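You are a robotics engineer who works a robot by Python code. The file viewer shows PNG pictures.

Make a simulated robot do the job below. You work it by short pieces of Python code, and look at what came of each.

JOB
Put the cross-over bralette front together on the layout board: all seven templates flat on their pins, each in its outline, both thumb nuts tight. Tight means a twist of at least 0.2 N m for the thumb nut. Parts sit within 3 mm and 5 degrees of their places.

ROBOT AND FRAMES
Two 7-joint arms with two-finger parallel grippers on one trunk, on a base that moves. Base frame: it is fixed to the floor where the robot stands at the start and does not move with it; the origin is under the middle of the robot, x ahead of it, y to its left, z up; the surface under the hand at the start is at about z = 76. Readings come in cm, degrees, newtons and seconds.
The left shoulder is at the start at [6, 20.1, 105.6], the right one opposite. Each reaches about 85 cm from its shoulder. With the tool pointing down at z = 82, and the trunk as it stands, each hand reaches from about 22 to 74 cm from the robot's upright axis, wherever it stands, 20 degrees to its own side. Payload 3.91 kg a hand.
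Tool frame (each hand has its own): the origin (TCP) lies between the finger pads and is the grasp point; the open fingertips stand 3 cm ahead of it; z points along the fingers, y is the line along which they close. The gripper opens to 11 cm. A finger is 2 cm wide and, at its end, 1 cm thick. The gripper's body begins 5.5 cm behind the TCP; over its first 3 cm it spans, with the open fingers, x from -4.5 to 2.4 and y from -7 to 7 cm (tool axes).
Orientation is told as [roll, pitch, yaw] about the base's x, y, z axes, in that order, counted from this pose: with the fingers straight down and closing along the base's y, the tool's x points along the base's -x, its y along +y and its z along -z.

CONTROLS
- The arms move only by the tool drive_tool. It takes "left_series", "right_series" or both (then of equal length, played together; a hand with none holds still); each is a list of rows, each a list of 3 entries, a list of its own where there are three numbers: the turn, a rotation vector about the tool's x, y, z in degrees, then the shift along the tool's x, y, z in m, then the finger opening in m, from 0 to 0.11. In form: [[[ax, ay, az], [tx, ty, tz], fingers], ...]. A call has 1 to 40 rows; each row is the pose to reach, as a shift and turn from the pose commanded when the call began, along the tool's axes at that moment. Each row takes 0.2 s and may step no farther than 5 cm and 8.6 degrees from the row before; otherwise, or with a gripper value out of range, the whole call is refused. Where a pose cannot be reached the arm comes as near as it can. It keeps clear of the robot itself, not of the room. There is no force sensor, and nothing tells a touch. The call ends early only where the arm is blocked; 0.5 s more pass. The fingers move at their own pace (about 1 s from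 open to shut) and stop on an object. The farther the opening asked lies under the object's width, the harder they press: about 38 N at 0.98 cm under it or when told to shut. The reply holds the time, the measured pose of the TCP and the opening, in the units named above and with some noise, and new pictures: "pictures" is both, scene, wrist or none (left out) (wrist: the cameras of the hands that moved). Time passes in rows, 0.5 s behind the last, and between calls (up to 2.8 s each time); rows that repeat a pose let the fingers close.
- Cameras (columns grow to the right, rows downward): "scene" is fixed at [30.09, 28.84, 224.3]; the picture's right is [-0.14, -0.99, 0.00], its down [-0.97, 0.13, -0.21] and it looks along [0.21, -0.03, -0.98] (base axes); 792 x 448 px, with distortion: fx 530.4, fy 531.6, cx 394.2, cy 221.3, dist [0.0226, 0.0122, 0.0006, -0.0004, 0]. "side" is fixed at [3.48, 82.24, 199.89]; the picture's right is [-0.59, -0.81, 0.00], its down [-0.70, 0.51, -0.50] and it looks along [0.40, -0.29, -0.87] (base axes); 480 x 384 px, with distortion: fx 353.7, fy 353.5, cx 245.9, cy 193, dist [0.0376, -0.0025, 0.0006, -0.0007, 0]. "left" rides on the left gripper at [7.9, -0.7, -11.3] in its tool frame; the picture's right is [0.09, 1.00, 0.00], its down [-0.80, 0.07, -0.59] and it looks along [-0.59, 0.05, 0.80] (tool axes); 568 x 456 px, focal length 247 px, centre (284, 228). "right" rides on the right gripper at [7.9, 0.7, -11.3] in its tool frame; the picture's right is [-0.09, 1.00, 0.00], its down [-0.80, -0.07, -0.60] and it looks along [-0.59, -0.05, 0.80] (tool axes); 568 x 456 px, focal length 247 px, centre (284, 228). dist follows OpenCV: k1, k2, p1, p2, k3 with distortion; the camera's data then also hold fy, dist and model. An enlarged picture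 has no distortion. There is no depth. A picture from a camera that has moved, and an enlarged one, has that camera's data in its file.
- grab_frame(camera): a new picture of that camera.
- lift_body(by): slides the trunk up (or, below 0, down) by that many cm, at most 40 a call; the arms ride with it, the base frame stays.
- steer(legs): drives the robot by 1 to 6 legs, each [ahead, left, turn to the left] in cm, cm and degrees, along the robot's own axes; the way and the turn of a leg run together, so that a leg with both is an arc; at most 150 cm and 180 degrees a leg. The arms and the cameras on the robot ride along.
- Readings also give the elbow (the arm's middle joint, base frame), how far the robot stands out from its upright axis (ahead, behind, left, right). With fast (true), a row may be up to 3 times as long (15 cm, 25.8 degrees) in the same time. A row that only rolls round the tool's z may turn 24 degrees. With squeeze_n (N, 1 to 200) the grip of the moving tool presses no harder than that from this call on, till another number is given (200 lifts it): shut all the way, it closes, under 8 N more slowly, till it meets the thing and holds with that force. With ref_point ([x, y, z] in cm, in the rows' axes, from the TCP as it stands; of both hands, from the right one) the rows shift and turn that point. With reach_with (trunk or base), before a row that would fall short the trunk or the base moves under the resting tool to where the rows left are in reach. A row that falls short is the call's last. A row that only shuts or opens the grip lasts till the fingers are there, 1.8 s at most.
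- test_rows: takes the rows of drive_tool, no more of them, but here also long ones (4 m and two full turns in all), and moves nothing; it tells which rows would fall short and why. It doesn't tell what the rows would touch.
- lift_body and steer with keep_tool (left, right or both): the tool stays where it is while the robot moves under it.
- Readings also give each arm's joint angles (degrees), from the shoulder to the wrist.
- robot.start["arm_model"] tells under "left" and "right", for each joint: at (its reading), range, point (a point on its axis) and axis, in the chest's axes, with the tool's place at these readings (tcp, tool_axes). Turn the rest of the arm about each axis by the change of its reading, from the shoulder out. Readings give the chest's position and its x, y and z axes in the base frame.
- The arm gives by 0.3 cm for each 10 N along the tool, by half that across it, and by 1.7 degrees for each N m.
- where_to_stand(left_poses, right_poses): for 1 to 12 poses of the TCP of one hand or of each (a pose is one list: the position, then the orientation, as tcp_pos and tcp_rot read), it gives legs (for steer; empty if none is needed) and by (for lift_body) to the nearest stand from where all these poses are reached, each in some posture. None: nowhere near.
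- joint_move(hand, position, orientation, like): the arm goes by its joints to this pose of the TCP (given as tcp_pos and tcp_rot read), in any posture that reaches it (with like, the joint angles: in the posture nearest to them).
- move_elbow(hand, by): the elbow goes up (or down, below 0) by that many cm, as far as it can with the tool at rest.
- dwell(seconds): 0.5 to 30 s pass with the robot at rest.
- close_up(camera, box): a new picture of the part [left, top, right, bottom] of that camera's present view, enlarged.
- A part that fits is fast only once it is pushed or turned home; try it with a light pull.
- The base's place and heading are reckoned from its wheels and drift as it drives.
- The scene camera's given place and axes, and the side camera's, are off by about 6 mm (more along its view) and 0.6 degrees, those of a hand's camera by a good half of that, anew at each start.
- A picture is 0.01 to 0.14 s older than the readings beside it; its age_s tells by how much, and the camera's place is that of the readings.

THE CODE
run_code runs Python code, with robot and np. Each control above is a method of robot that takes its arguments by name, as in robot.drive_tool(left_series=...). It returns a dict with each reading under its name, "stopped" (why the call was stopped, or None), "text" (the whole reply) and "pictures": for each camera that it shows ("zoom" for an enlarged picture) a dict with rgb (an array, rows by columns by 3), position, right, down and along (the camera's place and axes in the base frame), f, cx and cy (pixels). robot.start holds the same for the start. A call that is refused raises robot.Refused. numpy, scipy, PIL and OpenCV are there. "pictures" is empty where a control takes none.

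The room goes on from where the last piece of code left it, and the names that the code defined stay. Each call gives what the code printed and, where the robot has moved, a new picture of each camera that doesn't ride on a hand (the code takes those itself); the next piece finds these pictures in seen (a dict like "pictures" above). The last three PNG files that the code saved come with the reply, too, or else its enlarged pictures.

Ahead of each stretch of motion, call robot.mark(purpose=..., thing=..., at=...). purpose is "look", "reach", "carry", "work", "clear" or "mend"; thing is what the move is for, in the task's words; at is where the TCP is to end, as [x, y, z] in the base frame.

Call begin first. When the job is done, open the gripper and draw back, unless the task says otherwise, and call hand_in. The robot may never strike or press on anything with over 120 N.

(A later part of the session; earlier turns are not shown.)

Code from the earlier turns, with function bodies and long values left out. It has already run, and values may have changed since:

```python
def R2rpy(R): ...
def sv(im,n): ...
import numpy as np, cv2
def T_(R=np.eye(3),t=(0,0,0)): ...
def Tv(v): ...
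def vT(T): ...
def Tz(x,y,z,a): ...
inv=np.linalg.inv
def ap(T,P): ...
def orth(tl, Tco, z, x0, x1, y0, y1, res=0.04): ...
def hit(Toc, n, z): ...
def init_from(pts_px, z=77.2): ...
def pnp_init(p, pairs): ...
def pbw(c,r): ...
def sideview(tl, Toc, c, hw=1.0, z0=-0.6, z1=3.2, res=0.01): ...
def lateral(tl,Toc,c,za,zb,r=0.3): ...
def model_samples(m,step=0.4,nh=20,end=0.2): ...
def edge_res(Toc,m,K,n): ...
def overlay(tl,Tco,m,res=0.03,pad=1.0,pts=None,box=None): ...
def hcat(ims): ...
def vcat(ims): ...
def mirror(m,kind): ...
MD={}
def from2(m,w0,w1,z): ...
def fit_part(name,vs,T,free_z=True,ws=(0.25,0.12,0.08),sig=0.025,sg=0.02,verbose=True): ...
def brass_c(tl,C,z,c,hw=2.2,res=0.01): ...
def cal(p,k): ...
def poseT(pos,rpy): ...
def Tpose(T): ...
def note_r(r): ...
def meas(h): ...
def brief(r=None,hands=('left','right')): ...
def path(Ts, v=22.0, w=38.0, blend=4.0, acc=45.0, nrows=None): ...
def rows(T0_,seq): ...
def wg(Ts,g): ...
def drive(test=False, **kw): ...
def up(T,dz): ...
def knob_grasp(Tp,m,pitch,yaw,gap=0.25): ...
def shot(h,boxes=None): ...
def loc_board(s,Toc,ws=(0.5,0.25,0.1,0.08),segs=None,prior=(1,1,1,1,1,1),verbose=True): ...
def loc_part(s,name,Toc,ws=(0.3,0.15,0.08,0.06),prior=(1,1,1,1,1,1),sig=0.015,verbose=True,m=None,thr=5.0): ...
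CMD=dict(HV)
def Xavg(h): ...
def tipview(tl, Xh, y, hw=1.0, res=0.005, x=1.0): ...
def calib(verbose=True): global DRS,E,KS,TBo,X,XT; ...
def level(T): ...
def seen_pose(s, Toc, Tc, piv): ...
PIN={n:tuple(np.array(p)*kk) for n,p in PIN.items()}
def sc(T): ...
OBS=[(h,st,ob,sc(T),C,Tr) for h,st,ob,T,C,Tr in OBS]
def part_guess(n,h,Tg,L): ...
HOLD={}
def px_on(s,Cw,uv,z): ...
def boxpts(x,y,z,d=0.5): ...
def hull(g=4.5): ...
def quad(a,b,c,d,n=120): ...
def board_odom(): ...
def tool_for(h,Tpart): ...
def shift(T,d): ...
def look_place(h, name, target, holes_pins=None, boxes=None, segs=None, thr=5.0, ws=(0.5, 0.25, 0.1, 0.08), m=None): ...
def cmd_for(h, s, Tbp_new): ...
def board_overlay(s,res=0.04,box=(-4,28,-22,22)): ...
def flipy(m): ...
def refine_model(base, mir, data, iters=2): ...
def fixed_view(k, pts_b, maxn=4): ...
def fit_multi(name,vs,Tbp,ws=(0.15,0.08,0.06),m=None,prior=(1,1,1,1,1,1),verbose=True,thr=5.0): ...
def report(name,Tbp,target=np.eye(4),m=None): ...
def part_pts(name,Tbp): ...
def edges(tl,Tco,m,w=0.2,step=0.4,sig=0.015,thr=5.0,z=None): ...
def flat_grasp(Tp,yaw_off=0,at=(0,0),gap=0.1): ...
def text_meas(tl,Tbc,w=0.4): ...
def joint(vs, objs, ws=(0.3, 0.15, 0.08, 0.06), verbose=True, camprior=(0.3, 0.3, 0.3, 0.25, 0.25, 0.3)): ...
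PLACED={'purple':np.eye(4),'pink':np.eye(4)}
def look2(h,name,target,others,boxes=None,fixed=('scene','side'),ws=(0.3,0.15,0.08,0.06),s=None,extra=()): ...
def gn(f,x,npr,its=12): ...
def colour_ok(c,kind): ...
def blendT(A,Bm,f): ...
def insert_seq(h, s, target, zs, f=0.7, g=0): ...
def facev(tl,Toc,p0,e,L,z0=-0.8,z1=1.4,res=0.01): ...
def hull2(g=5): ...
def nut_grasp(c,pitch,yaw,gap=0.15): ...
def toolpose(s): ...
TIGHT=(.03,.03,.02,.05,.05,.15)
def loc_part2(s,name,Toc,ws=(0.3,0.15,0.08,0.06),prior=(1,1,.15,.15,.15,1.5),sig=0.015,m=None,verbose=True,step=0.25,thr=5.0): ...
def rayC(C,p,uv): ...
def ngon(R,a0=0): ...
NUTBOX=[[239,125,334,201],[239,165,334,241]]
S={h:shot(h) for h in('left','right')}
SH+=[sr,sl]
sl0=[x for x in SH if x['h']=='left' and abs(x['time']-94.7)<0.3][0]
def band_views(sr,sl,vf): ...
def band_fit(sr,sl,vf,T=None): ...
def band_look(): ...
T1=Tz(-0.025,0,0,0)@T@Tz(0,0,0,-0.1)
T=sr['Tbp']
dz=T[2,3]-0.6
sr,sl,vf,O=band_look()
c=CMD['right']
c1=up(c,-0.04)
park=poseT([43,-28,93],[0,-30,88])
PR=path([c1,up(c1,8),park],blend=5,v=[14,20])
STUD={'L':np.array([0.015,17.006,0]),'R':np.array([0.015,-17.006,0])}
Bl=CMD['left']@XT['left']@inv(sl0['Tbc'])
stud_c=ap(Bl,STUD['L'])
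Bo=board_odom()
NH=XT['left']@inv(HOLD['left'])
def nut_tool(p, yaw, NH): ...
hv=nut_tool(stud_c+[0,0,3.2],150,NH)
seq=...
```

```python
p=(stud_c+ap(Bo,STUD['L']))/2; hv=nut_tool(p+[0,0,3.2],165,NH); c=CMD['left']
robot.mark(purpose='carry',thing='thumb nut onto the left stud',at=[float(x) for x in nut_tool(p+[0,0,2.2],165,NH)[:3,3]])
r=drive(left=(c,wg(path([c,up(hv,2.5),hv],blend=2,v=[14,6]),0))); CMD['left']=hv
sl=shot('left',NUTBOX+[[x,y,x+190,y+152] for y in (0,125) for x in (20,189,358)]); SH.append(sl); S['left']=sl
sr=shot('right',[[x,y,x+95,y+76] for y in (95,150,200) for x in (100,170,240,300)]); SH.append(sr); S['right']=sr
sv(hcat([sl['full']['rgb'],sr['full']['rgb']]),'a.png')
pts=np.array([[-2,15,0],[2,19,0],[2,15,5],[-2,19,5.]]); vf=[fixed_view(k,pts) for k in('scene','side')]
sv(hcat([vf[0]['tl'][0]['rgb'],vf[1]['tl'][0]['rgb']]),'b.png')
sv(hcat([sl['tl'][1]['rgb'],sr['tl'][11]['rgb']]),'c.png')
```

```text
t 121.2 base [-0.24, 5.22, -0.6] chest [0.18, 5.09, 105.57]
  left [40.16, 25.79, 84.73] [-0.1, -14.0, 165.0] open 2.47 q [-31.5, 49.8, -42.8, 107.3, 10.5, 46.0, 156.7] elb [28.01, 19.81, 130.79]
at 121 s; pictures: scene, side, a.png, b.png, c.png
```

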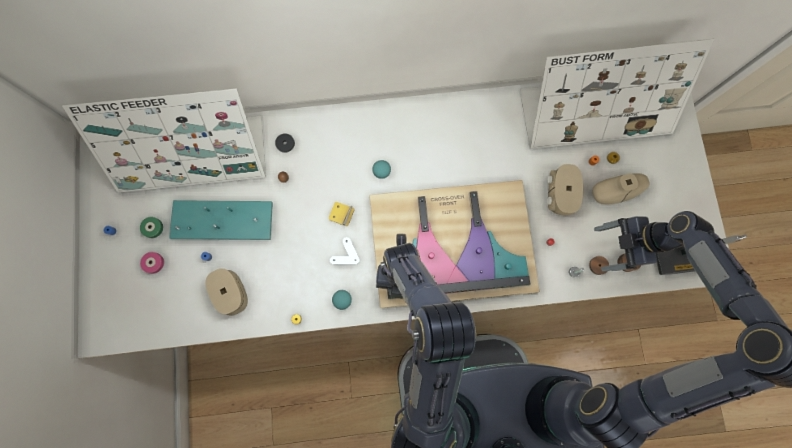

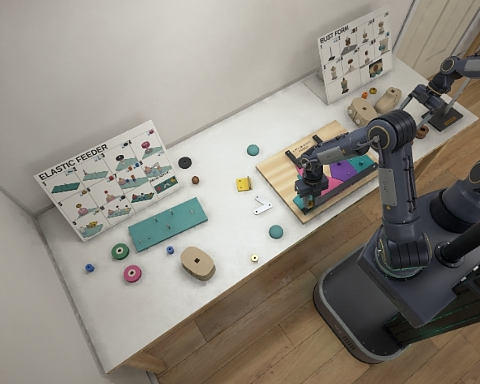

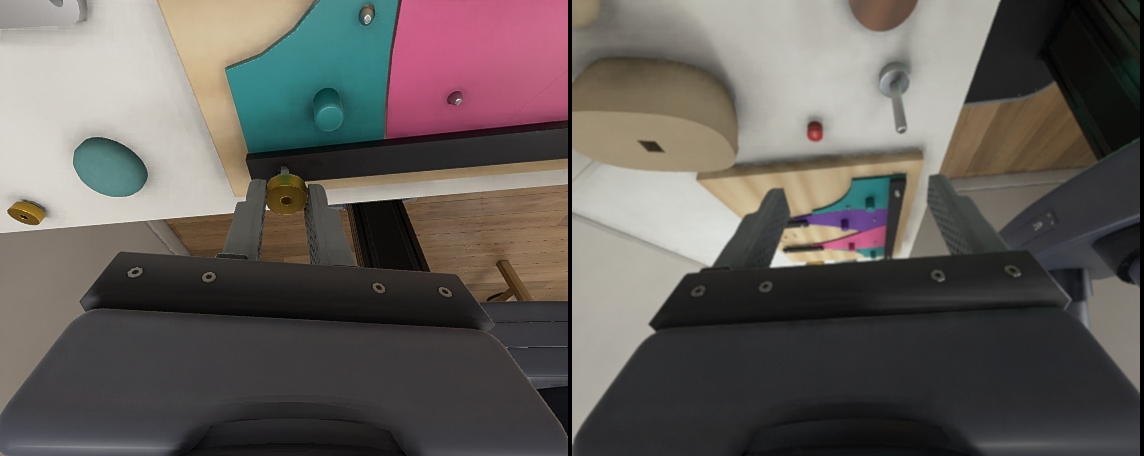

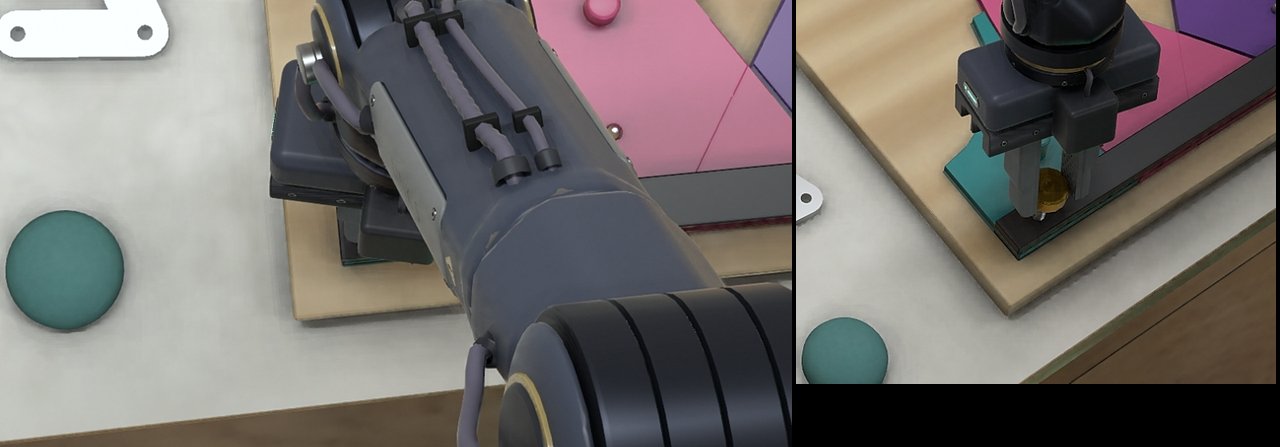

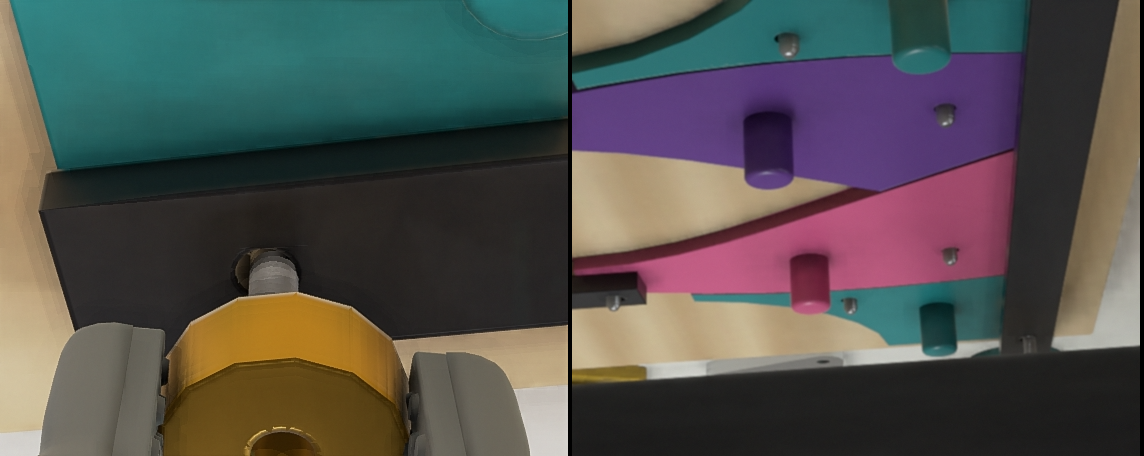

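```python
def board_cam(s,names=('pink','wingA','band'),prior=(.2,.2,.15,.12,.12,.15),ws=(0.4,0.2,0.1,0.08),verbose=True):
    s['Tbc']=s['Tbc0']=inv(board_odom())@toolpose(s)@XT[s['h']]
    s['valid']={'wingA':lambda q,K:(q[:,0]>2.2)&((q[:,1]>12.6)|(q[:,0]>12)|(K<0)),'wingB':lambda q,K:(q[:,0]>2.2)&((q[:,1]<-12.6)|(q[:,0]>12)|(K<0)),'pink':lambda q,K:q[:,0]>2.2,'purple':lambda q,K:q[:,0]>2.2,'band':lambda q,K:(K>=0)&(abs(abs(q[:,1])-17)>3.2)}
    O,Me=joint([s],{n:(PLACED[n],TIGHT) for n in names},ws=ws,camprior=prior,verbose=verbose); return O,Me
O,Me=board_cam(sl)
def circ(v,c,z,r,hw=0.8,res=0.004,T=None):
    T=v['Tbc'] if T is None else T
    im=orth(v['tl'],inv(T),z,c[0]-hw,c[0]+hw,c[1]-hw,c[1]+hw,res).copy(); im=(255*(im/255.)**0.7).astype(np.uint8); h=int(round(hw/res))
    for q in np.atleast_1d(r): cv2.circle(im,(h,h),int(round(q/res)),(255,0,0),1,cv2.LINE_AA)
    return im
Tn=sl['Tbc']@inv(HOLD['left']); print('nut in board',vT(Tn)); top=ap(Tn,[0,0,1.13])
sv(hcat([circ(sl,PIN['wing'],1.2,0.12),circ(sl,PIN['cupl'],1.2,0.12),circ(sl,STUD['L'],1.4,0.3)]),'a.png')
sv(hcat([circ(v,top[:2],top[2],[0.345,1.35],hw=1.8,res=0.006) for v in(sl,vf[1])]),'b.png')
sv(hcat([sideview(v['tl'],v['Tbc'],STUD['L'][:2],hw=1.8,z0=0,z1=6,res=0.01) for v in(sl,vf[1])]),'c.png')
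```

```text
{('left', 'pink'): (35, 0.006), ('left', 'wingA'): (49, 0.007), ('left', 'band'): (98, 0.012)}
   cam left [ 0.222 -0.11  -0.079 -0.111  0.059 -0.111]
nut in board [ 0.132 16.79   3.459  0.263 -0.019 90.459]
at 121 s; pictures: a.png, b.png, c.png
```

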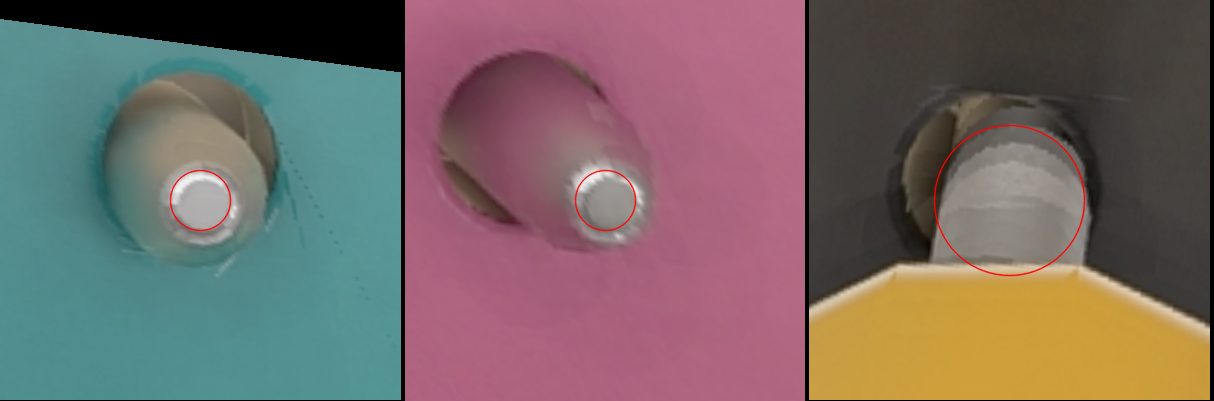

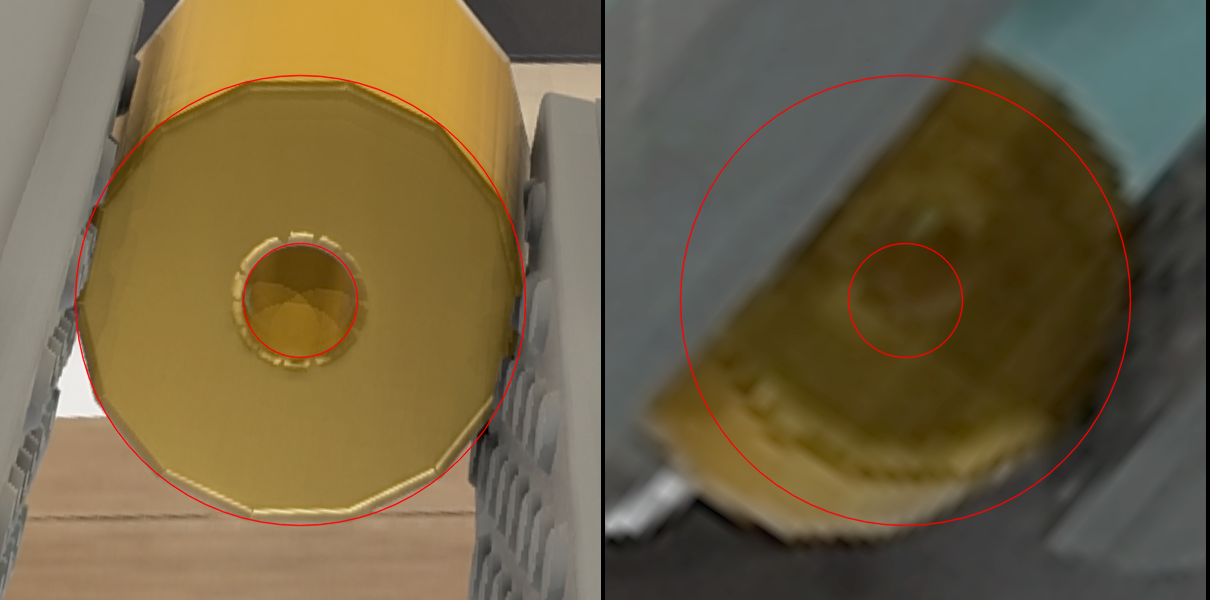

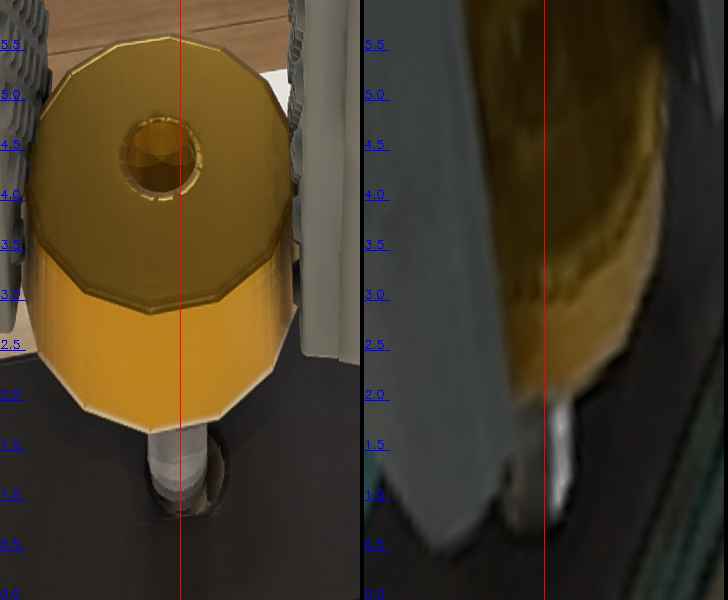

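```python
def wire(v,Tn,R=1.365,h=1.13,hw=2.4,res=0.008,zc=None):
    top=ap(Tn,[0,0,h]); zc=top[2] if zc is None else zc; c=hit(v['Tbc'],ap(inv(v['Tbc']),[ap(Tn,[0,0,h/2])]),zc)[0]
    im=orth(v['tl'],inv(v['Tbc']),zc,c[0]-hw,c[0]+hw,c[1]-hw,c[1]+hw,res); im=(255*(im/255.)**0.55).astype(np.uint8).copy()
    def f(P): q=hit(v['Tbc'],ap(inv(v['Tbc']),ap(Tn,P)),zc); return np.round(np.c_[(c[1]+hw-q[:,1])/res,(c[0]+hw-q[:,0])/res]*16).astype(np.int32)
    g=ngon(R)
    cv2.polylines(im,[f(np.c_[g,np.full(14,h-0.03)]),f(np.c_[ngon(0.345),np.full(14,h)])],True,(255,0,0),1,cv2.LINE_AA,4)
    cv2.polylines(im,[f(np.c_[g,np.full(14,0.03)])],True,(0,0,255),1,cv2.LINE_AA,4); return im
def along(v,Tn,dz):
    top=ap(Tn,[0,0,1.13]); o=v['Tbc'][:3,3]; k=dz/(o[2]-top[2]); return shift(Tn,(o-top)*k),1-k
ims=[]
for dz in(0,0.12,0.24):
    T2,k=along(sl,Tn,dz); ims.append(wire(vf[1],T2,R=1.365*k,hw=2.0)); print(dz,T2[:3,3],1.365*k)
sv(hcat(ims),'a.png'); sv(wire(sl,Tn,res=0.005),'b.png')
```

```text
0 [ 0.132 16.79   3.459] 1.365
0.12 [ 0.249 16.773  3.579] 1.3504194733516952
0.24 [ 0.366 16.756  3.699] 1.3358389467033907
at 121 s; pictures: a.png, b.png
```

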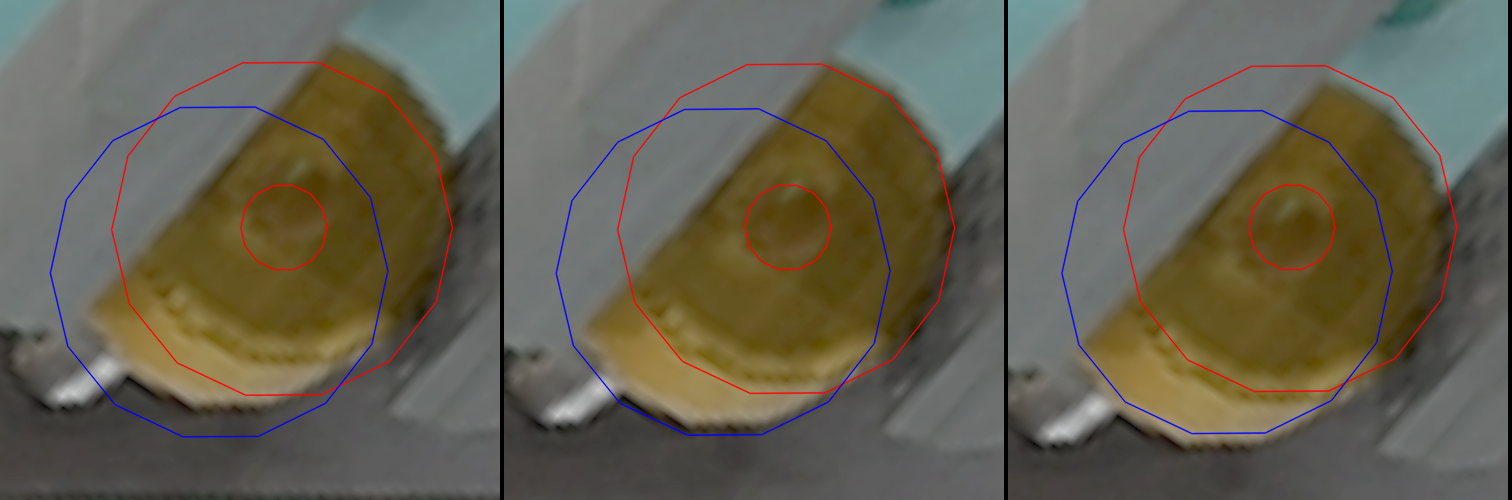

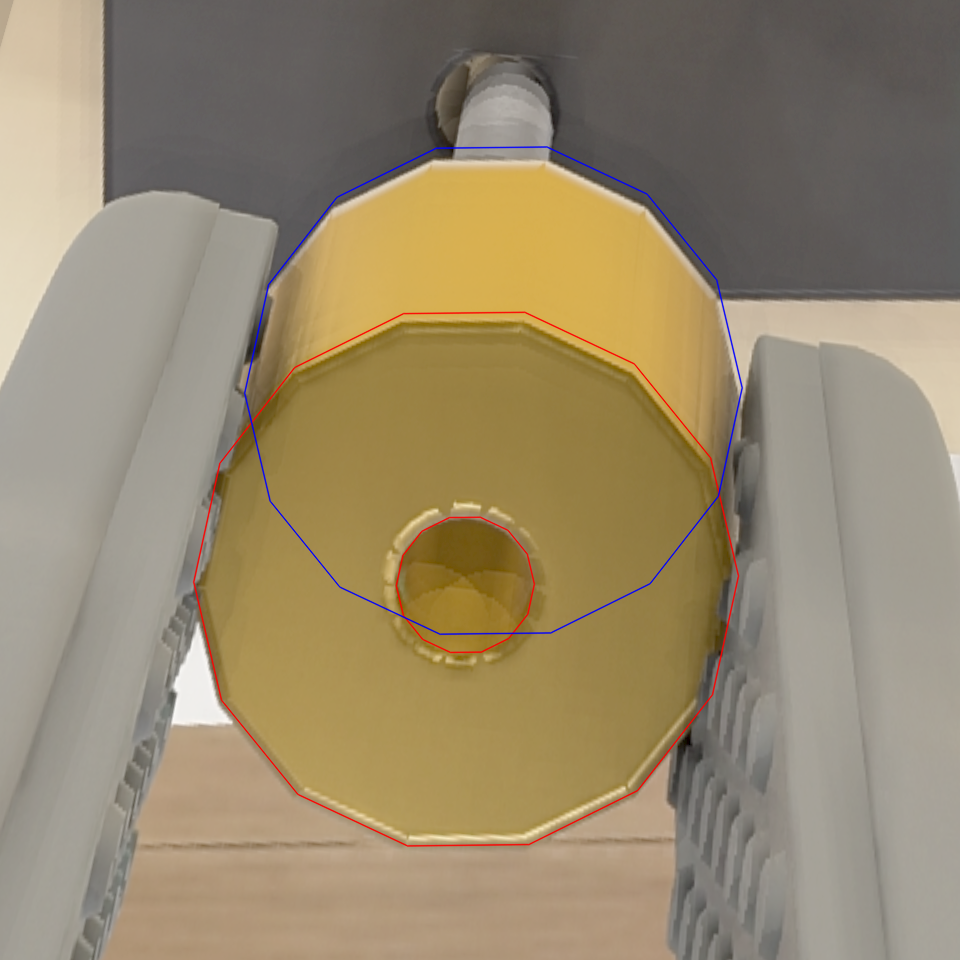

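```python
T2,k=along(sl,Tn,0.135); T2=up(T2,0.03); MD['nut']=dict(poly=ngon(1.35),holes=[(np.zeros(2),0.34)],t=1.10,kind='brass')
HOLD['left']=inv(T2)@sl['Tbc']; NH=XT['left']@inv(HOLD['left']); print('nut in tool',vT(NH)); sl['Toc']=HOLD['left']
Tt=T2.copy(); Tt[:3,3]=STUD['L']+[0,0,2.5]
tg=cmd_for('left',sl,Tt)
r=drive(left=(CMD['left'],wg(path([CMD['left'],up(tg,0.5),tg],v=2,blend=0.2,nrows=4),0))); CMD['left']=tg
LB_=NUTBOX+[[x,y,x+190,y+152] for y in (0,125) for x in (20,189,358)]
def nut_look(side='L',names=('pink','wingA','band')):
    sl=shot('left',LB_); SH.append(sl); S['left']=sl; board_cam(sl,names); sl['Toc']=HOLD['left']
    Tn=sl['Tbc']@inv(HOLD['left']); print('nut rel stud',Tn[:3,3]-STUD[side],'tilt',vT(Tn)[3:5],'cmd frame board',vT(CMD['left']@XT['left']@inv(sl['Tbc'])))
    vs=fixed_view('side',STUD[side]+np.array([[0,0,0],[0,0,3.]]))
    sv(hcat([wire(sl,Tn,R=1.35,h=1.1,res=0.007),wire(vs,Tn,R=1.35,h=1.1,res=0.007)]),'a.png')
    return sl,Tn,vs
sl,Tn,vs=nut_look()
sv(hcat([circ(sl,PIN['wing'],1.2,0.12),circ(sl,PIN['cupl'],1.2,0.12),circ(sl,STUD['L'],1.4,0.3)]),'b.png')
```

```text
nut in tool [   0.289    0.002    3.123  104.341 -132.348  -12.812]
t 122.3 base [-0.24, 5.22, -0.6] chest [0.19, 5.09, 105.57]
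  left [39.94, 25.92, 83.66] [-0.1, -14.0, 165.0] open 2.47 q [-30.4, 50.9, -42.1, 107.9, 11.1, 44.1, 156.1] elb [28.88, 20.11, 130.32]
   {('left', 'pink'): (35, 0.005), ('left', 'wingA'): (44, 0.005), ('left', 'band'): (91, 0.012)}
   cam left [ 0.207 -0.078 -0.082 -0.119  0.048 -0.103]
nut rel stud [-0.034 -0.062  2.575] tilt [ 0.211 -0.11 ] cmd frame board [38.989  9.381 77.907 -0.205 -0.061 -1.987]
at 122 s; pictures: scene, side, a.png, b.png
```

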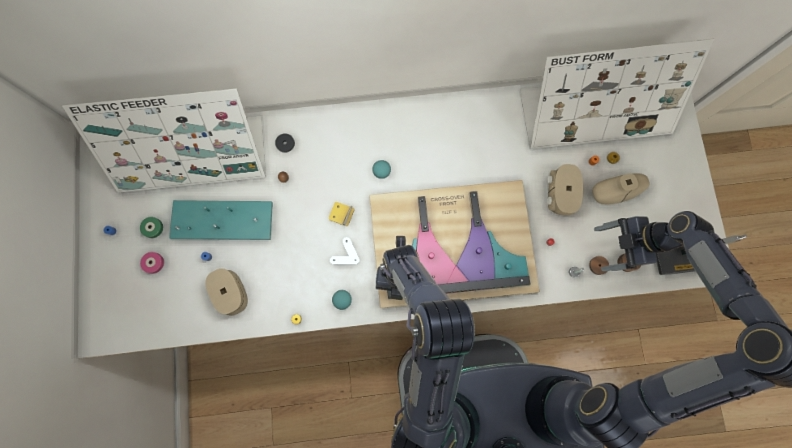

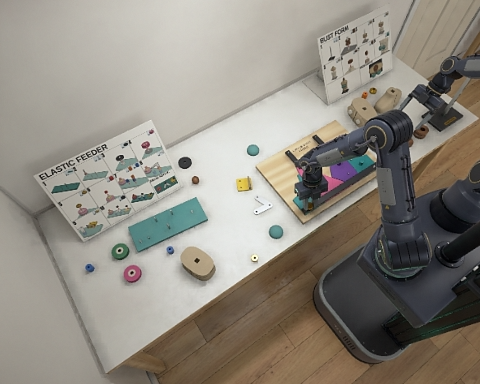

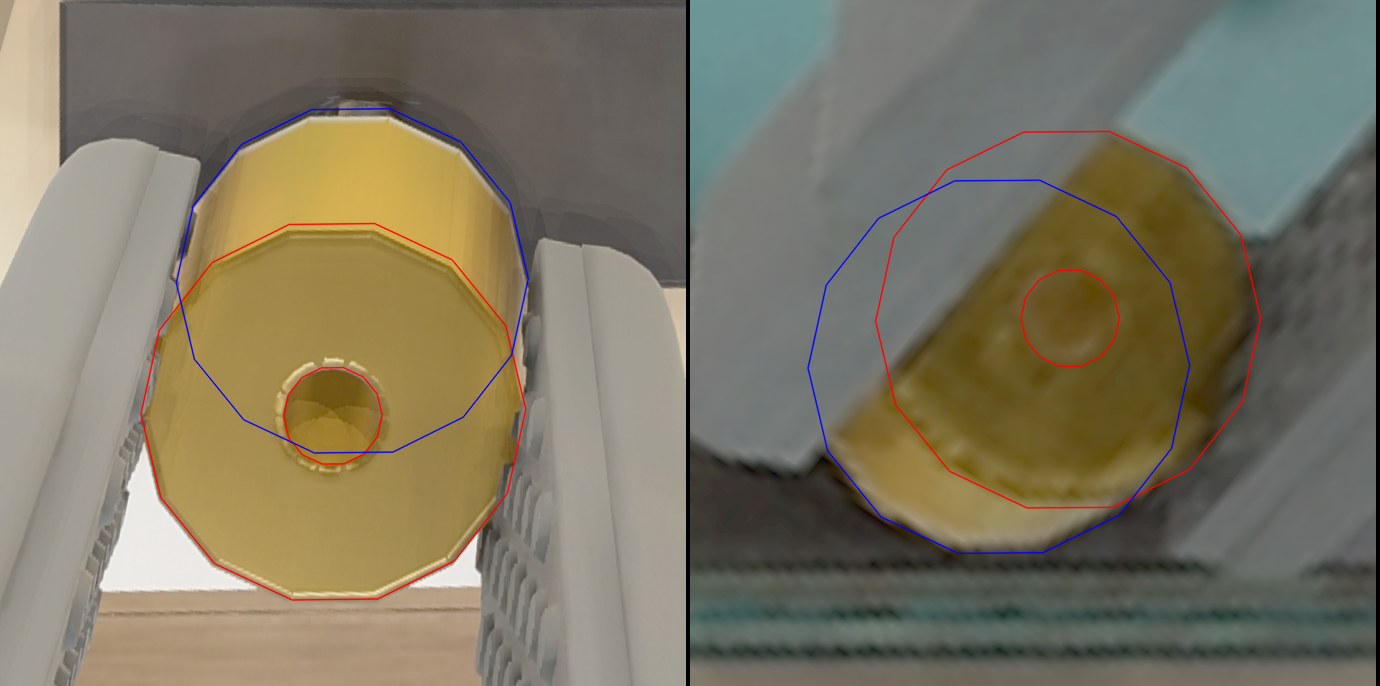

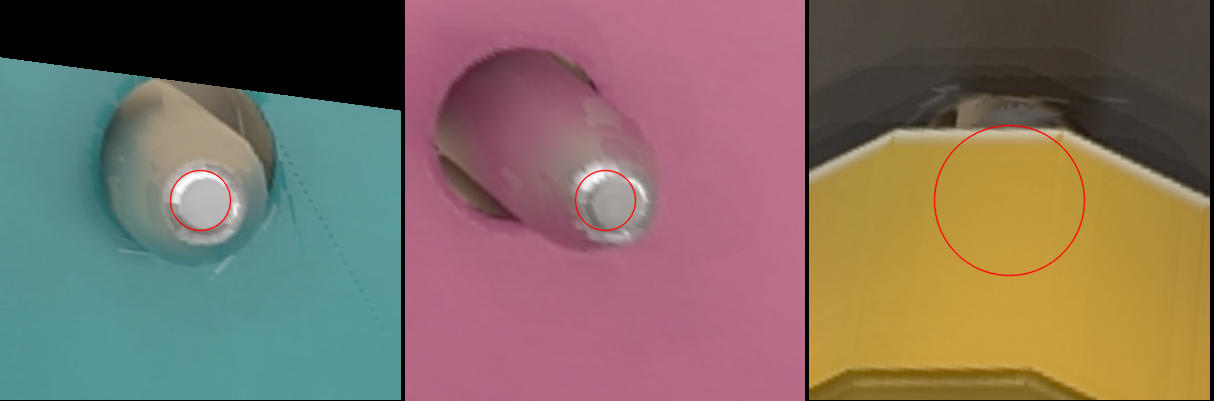

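```python
seq=[]
for z in(2.4,2.2,1.95):
    Tt=Tn.copy(); Tt[:3,3]=STUD['L']+[-0.005,-0.015,z]; seq.append((cmd_for('left',sl,Tt),0))
r=drive(left=(CMD['left'],seq)); CMD['left']=seq[-1][0]
sl,Tn,vs=nut_look(); sv(sl['tl'][2]['rgb'],'b.png'); print(r['text'])
```

```text
t 123.1 base [-0.25, 5.22, -0.6] chest [0.09, 5.11, 105.71]
  left [40.06, 26.11, 83.19] [0.0, -14.2, 164.9] open 2.47 q [-29.7, 51.8, -41.7, 107.4, 11.4, 43.9, 155.8] elb [29.18, 19.75, 129.82]
   {('left', 'pink'): (36, 0.004), ('left', 'wingA'): (45, 0.004), ('left', 'band'): (89, 0.013)}
   cam left [ 0.315 -0.1   -0.096 -0.106  0.059 -0.157]
nut rel stud [-0.02  -0.029  2.096] tilt [0.406 0.126] cmd frame board [39.032  9.394 77.753 -0.182 -0.335 -1.928]
time: 123.1
left_tcp_pos: [40.06, 26.11, 83.19]
left_tcp_rot: [0.0, -14.2, 164.9]
left_opening: 2.47
left_joint angles: [-29.7, 51.8, -41.7, 107.4, 11.4, 43.9, 155.8]
left_elbow: [29.18, 19.75, 129.82]
right_tcp_pos: [42.83, -27.92, 93.12]
right_tcp_rot: [-0.3, -30.2, 88.1]
right_opening: 9.07
right_joint angles: [44.9, 29.1, 23.1, 96.2, -1.6, 60.0, -112.1]
right_elbow: [17.36, -36.2, 129.46]
left joints allow a turn about the tool's z of: [360.0, -60.0]
trunk travel left (down, up): [-50.0, 9.0]
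robot x, y, heading: [-0.25, 5.22, -0.6]
stands out: [52.7, 28.7, 29.5, 49.0]
chest position: [0.09, 5.11, 105.71]
chest axes: [[0.9999, -0.0129, -0.0014], [0.0129, 0.9999, 0.001], [0.0013, -0.001, 1.0]]
at 123 s; pictures: scene, side, a.png, b.png
```

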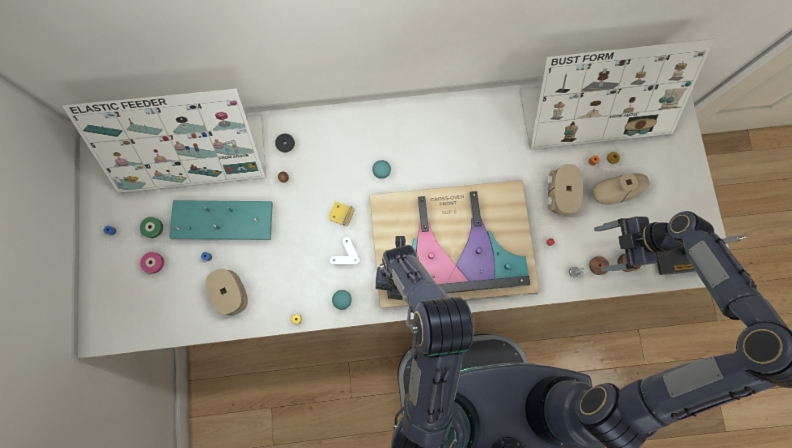

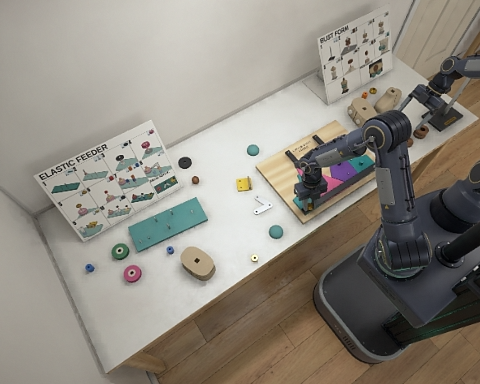

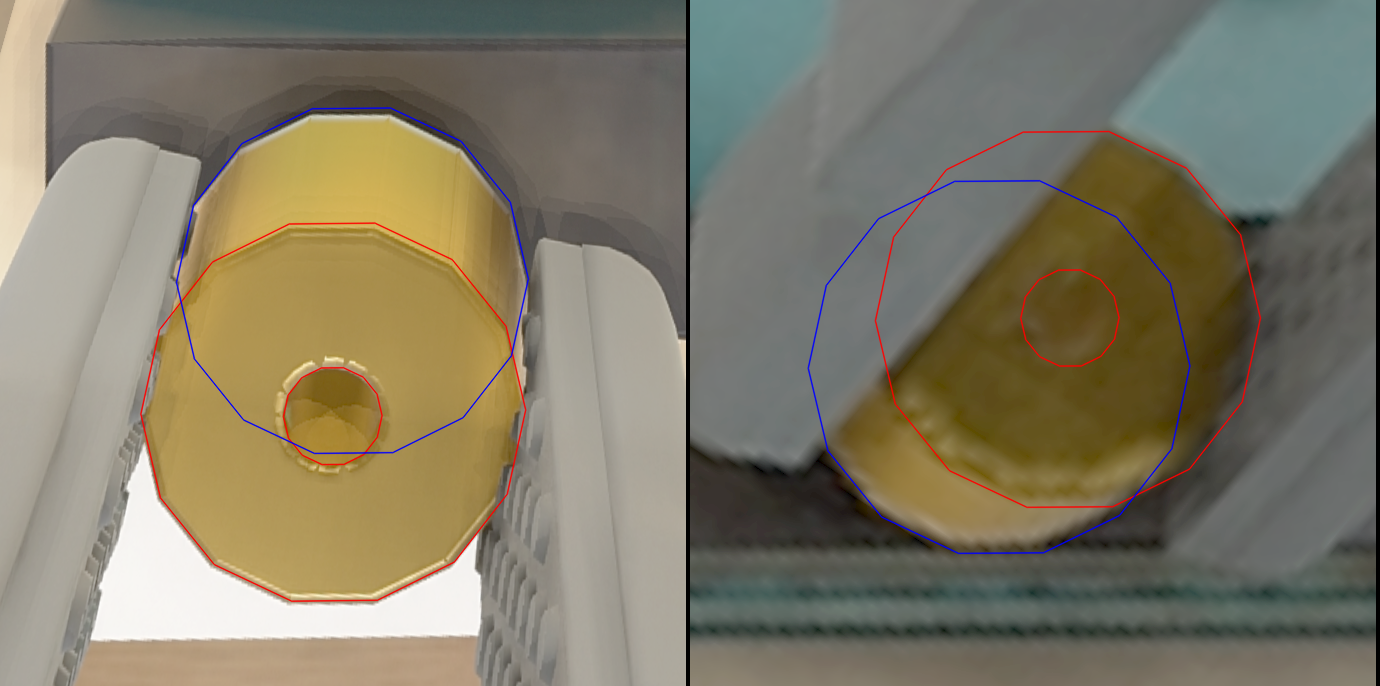

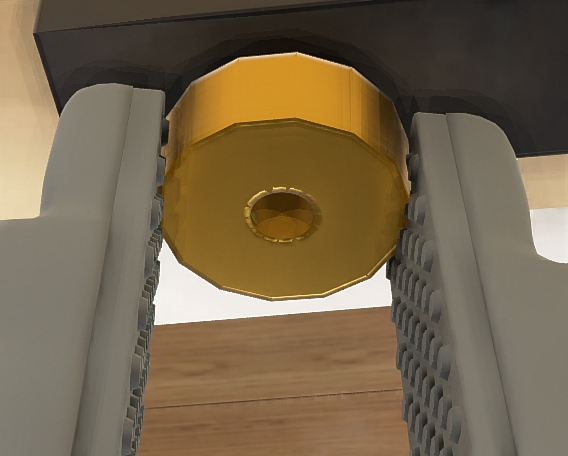

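```python
c=CMD['left']; pn=ap(c,NH[:3,3]); print(pn)
def about(c,pn,a,dz=0): return T_(t=pn+[0,0,dz])@Tz(0,0,0,a)@T_(t=-pn)@c
angs=[3,9]+list(np.arange(17,142,8.))+[147,150]
seq=[(about(c,pn,-a,-0.05*a/150),0) for a in angs]
drive(test=True,left=(c,seq))
robot.mark(purpose='work',thing='thumb nut on the left stud',at=[float(x) for x in seq[-1][0][:3,3]])
r=drive(left=(c,seq)); CMD['left']=seq[-1][0]
sl,Tn,vs=nut_look(); sv(hcat([sl['full']['rgb'],sl['tl'][2]['rgb']]),'b.png')
```

```text
[39.587 26.368 79.796]
20 rows: every row is in reach
t 127.5 base [-0.24, 5.21, -0.7] chest [0.11, 5.11, 105.69]
  left [39.15, 26.17, 83.15] [-0.2, -14.3, 15.1] open 2.48 q [-27.1, 40.5, -33.8, 129.2, -55.8, 3.0, 71.6] elb [25.98, 24.35, 133.44]
   {('left', 'lines'): (2, 0.012), ('left', 'text'): (18, 0.002), ('left', 'pink'): (86, 0.006), ('left', 'wingA'): (50, 0.003), ('left', 'band'): (81, 0.007)}
   cam left [-0.205 -0.057 -0.1   -0.049 -0.013 -0.162]
nut rel stud [-0.018 -0.008  2.029] tilt [-0.018 -0.472] cmd frame board [38.976  9.389 77.647  0.246  0.379 -2.022]
at 128 s; pictures: scene, side, a.png, b.png
```

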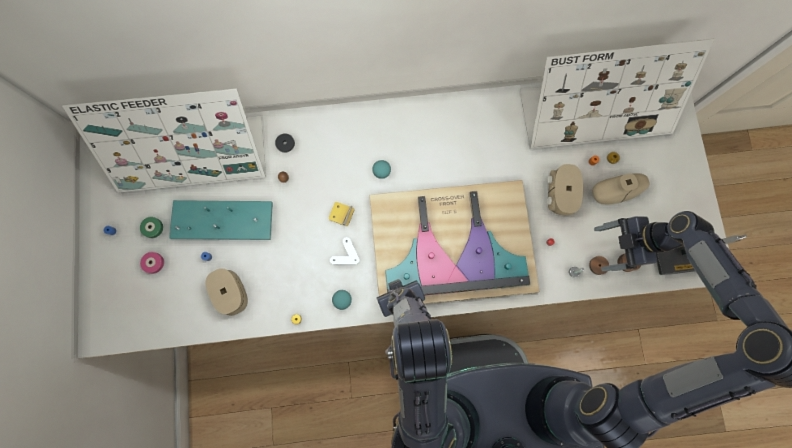

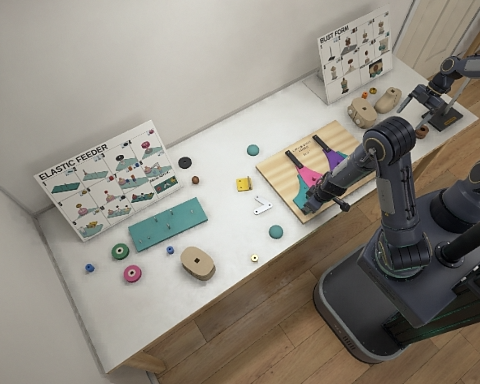

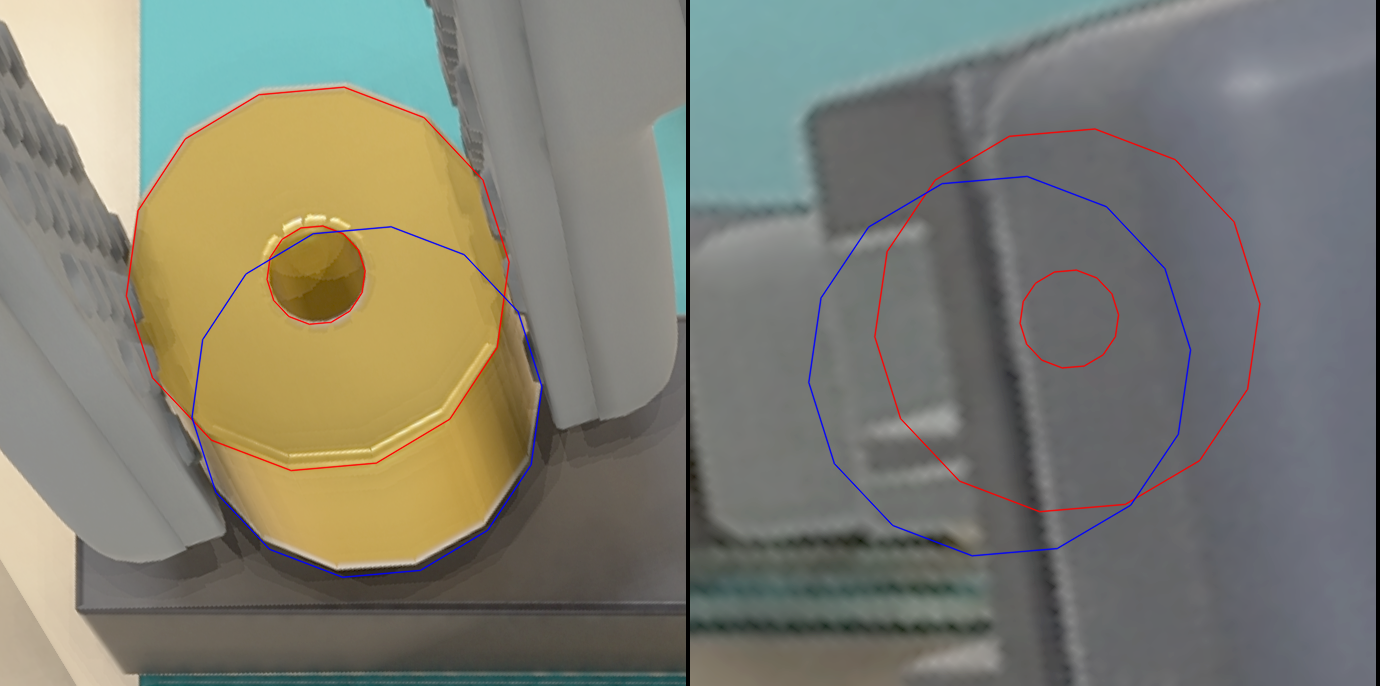

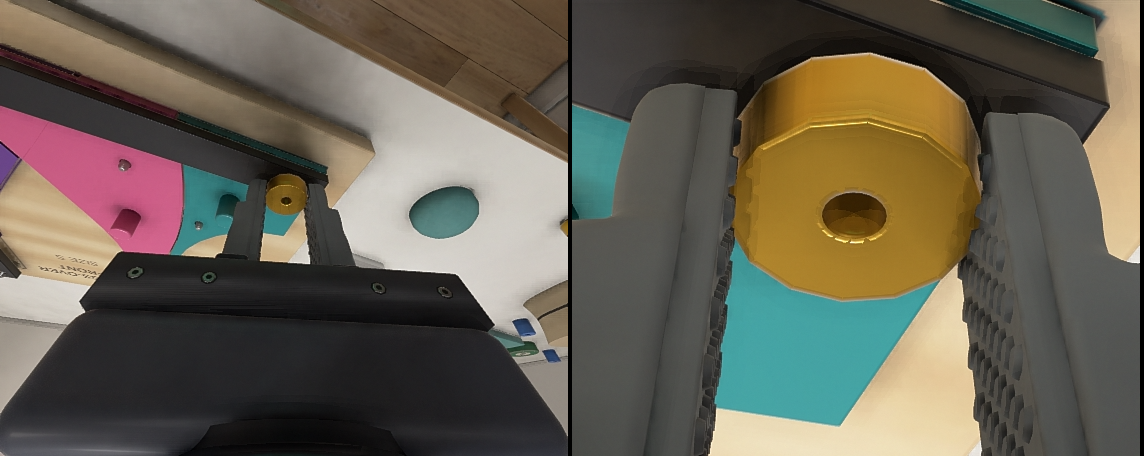

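```python
OBS.append(('left',3,'board',sl['Tbc'],sl['C'],sl['T']))
c=CMD['left']
# unloaded place of the stud in the command frame: from the free hover, checked by the readings
AX={'L':ap(Tv([38.989,9.381,77.907,-0.205,-0.061,-1.987]),STUD['L']+[0,0,2.0])}; print(AX,ap(c,NH[:3,3]),meas('left')[:3,3]-c[:3,3])
def upright(p,yaw): return poseT(p,[0,0,yaw])
p=AX['L']+[0,0,0.25+3.0]
u0=upright(p,30)
seq=[(c,4.0)]+[(blendT(c,u0,f),4.0) for f in(0.25,0.62,1.0)]+[(upright(p,y),4.0) for y in(48,71,94,117,136,145.6)]
try: r=drive(left=(c,seq)); CMD['left']=seq[-1][0]
except robot.Refused as e: print('refused',e)
print([l for l in r['text'].split('\n') if 'allow' in l])
def nut_free(side,names=('pink','wingA','band'),z0=2.0,yaw0=None,shw=True):
    sl=shot('left',LB_); SH.append(sl); S['left']=sl; board_cam(sl,names,verbose=shw)
    return sl
sl=nut_free('L')
sv(hcat([sl['full']['rgb'],sl['tl'][2]['rgb']]),'b.png')
sv(hcat([circ(sl,STUD['L'],z,[0.34,1.35],hw=1.8,res=0.006) for z in(3.1,)]+[circ(sl,PIN['cupl'],1.2,0.12),circ(sl,PIN['wing'],1.2,0.12)]),'a.png')
```

```text
{'L': array([39.592, 26.383, 79.846])} [39.587 26.368 79.746] [ 0.022 -0.073  0.303]
t 130.4 base [-0.24, 5.22, -0.6] chest [0.14, 5.14, 105.72]
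  left [39.41, 26.37, 83.09] [0.1, 0.1, 145.8] open 4.0 q [-22.6, 41.5, -32.3, 118.9, 2.1, 23.2, 142.1] elb [26.99, 25.51, 132.25]
["left joints allow a turn about the tool's z of: [360.0, -90.0]"]
   {('left', 'pink'): (34, 0.004), ('left', 'wingA'): (42, 0.006), ('left', 'band'): (85, 0.015)}
   cam left [ 0.275 -0.179 -0.15  -0.069  0.119 -0.197]
at 130 s; pictures: scene, side, b.png, a.png
```

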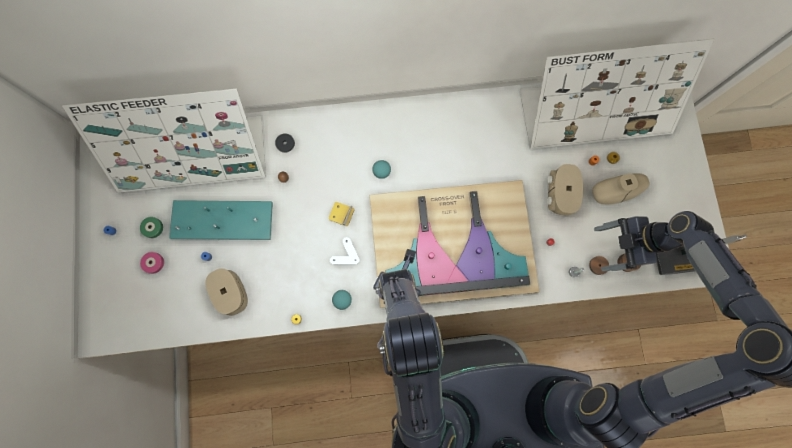

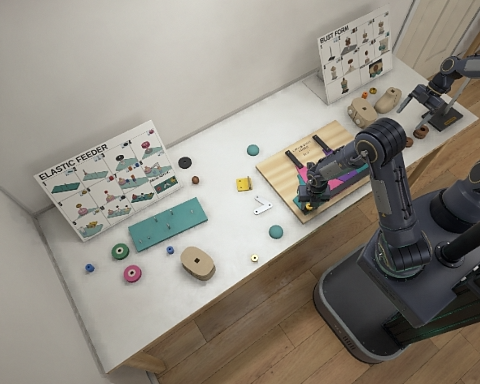

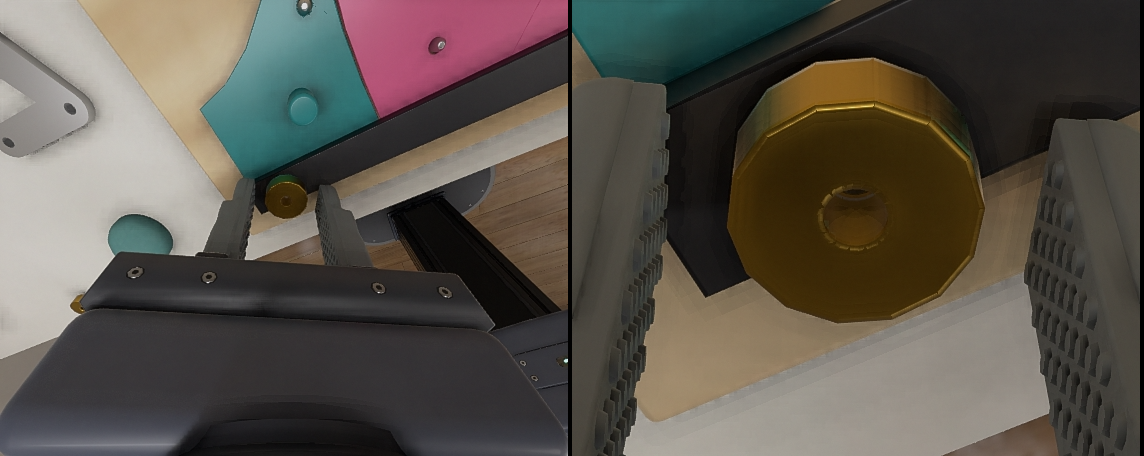

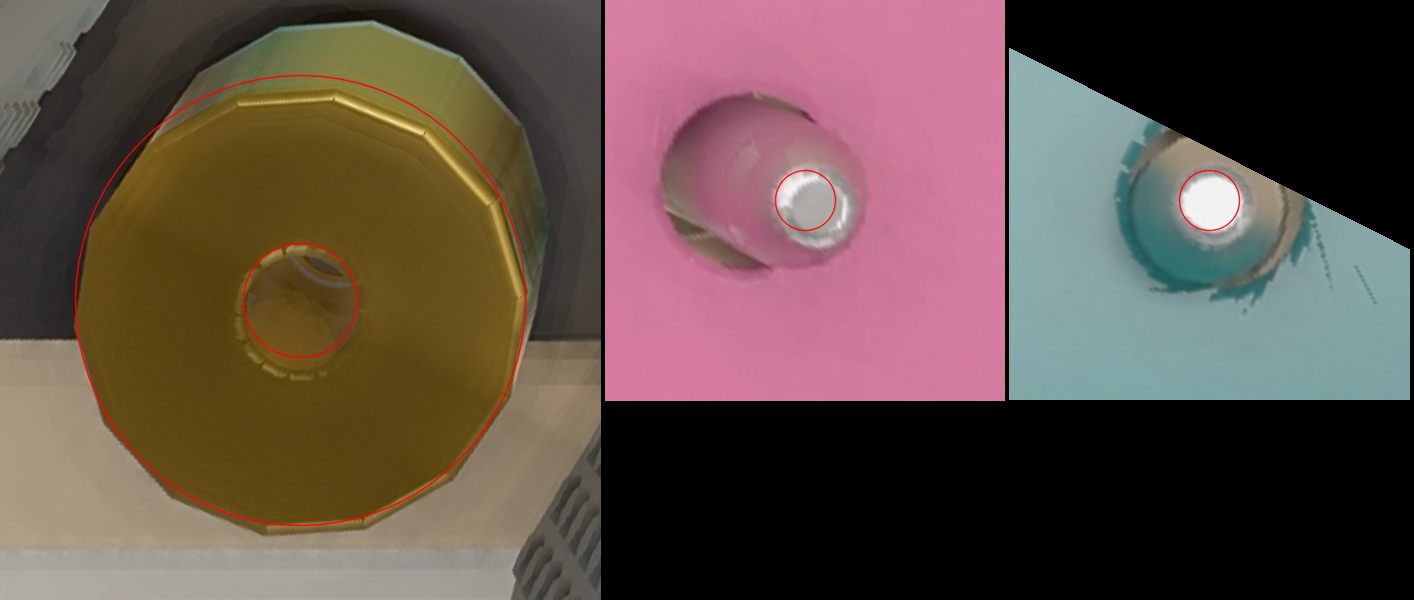

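```python
def nut_fit(sl,side,z0,show=True):
    # yaw by search, then centre and yaw by edges at a given height; height from the offset along the view
    best=None
    for a in np.arange(0,25.7,3.2):
        Toc=inv(Tz(*STUD[side][:2],z0,a))@sl['Tbc']; K,n=edges(sl['tl'][:3],inv(Toc),MD['nut'],w=0.14,step=0.08); 
        if len(K)<30: continue
        x=gn(lambda v:np.r_[v/[.3,.3,.3],edge_res(inv(Tz(v[0],v[1],0,0))@Toc,MD['nut'],K,n)/0.015-v[2]],np.zeros(3),3,its=6)
        e=edge_res(inv(Tz(x[0],x[1],0,0))@Toc,MD['nut'],K,n)[K>=0]; q=hit(inv(Tz(x[0],x[1],0,0))@Toc,n,1.1)[K>=0]
        sc_=np.mean([np.std(e[K[K>=0]==k]) for k in np.unique(K[K>=0]) if (K==k).sum()>2])
        if best is None or sc_<best[0]: best=(sc_,inv(Tz(x[0],x[1],0,0))@Toc)
    Toc=best[1]; m=dict(MD['nut'])
    for it in range(3):
        K,n=edges(sl['tl'][:3],inv(Toc),m,w=0.08,step=0.04); cam=Toc[:2,3]/np.linalg.norm(Toc[:2,3]); q=hit(Toc,n,1.1)[:,:2]
        far=np.where(K>=0,q@cam<0.25,q@cam>-0.1); K,n=K[far],n[far]    # outlines only
        x=gn(lambda v:np.r_[v/[.3,.3,20,.03,.03],(edge_res(inv(Tz(v[0],v[1],0,v[2]))@Toc,m,K,n)-np.where(K>=0,v[3],v[4]))/0.008],np.zeros(5),5,its=8); Toc=inv(Tz(x[0],x[1],0,x[2]))@Toc
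    Tn=sl['Tbc']@inv(Toc); top=ap(Tn,[0,0,1.1]); o=sl['Tbc'][:3,3]; d=(o-top)/(o[2]-top[2]); off=top[:2]-STUD[side][:2]
    dz=-(off@d[:2])/(d[:2]@d[:2]); Tn2=shift(Tn,d*dz); Tt=sl['Tbc']@inv(XT['left'])
    ny=np.degrees(np.arctan2(Tn[1,0],Tn[0,0])); ty=R2rpy(Tt[:3,:3])[2]; fl=(ny+180/14-90-ty+180/14)%(360/14)-180/14
    ax=ap(inv(Tt),STUD[side]+[0,0,Tn2[2,3]+0.6])
    print('nut bottom z %.3f'%Tn2[2,3],'cross off',(Tn2[:2,3]-STUD[side][:2]).round(3),'yaw %.1f flats vs tool %.1f'%(ny,fl),'tool in board',Tpose(Tt),'stud in tool',ax,'bias',x[3:])
    sl['Tn']=Tn2; sl['fl']=fl; sl['Tt']=Tt
    if show:
        ims=[wire(sl,Tn2,R=1.35,h=1.1,res=0.007,hw=2.1)]; im=circ(sl,top[:2]+d[:2]*dz,Tn2[2,3]+1.1,0.34,hw=0.6,res=0.002)
        c0=hit(sl['Tbc'],ap(inv(sl['Tbc']),[[*Tn2[:2,3],2.3]]),Tn2[2,3]+1.1)[0,:2]-Tn2[:2,3]
        cv2.circle(im,(int(300-c0[1]/0.002),int(300-c0[0]/0.002)),int(0.18*0.95/0.002),(0,0,255),1,cv2.LINE_AA); sv(hcat(ims+[im]),'a.png')
    return Tn2
Tn=nut_fit(sl,'L',2.03)
```

```text
nut bottom z 2.104 cross off [-0.014 -0.029] yaw 16.6 flats vs tool -2.7 tool in board [ -0.045  17.007   5.17    0.038   0.032 147.884] stud in tool [ 0.049 -0.033  2.466] bias [ 0.01  -0.001]
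at 130 s; pictures: a.png
```

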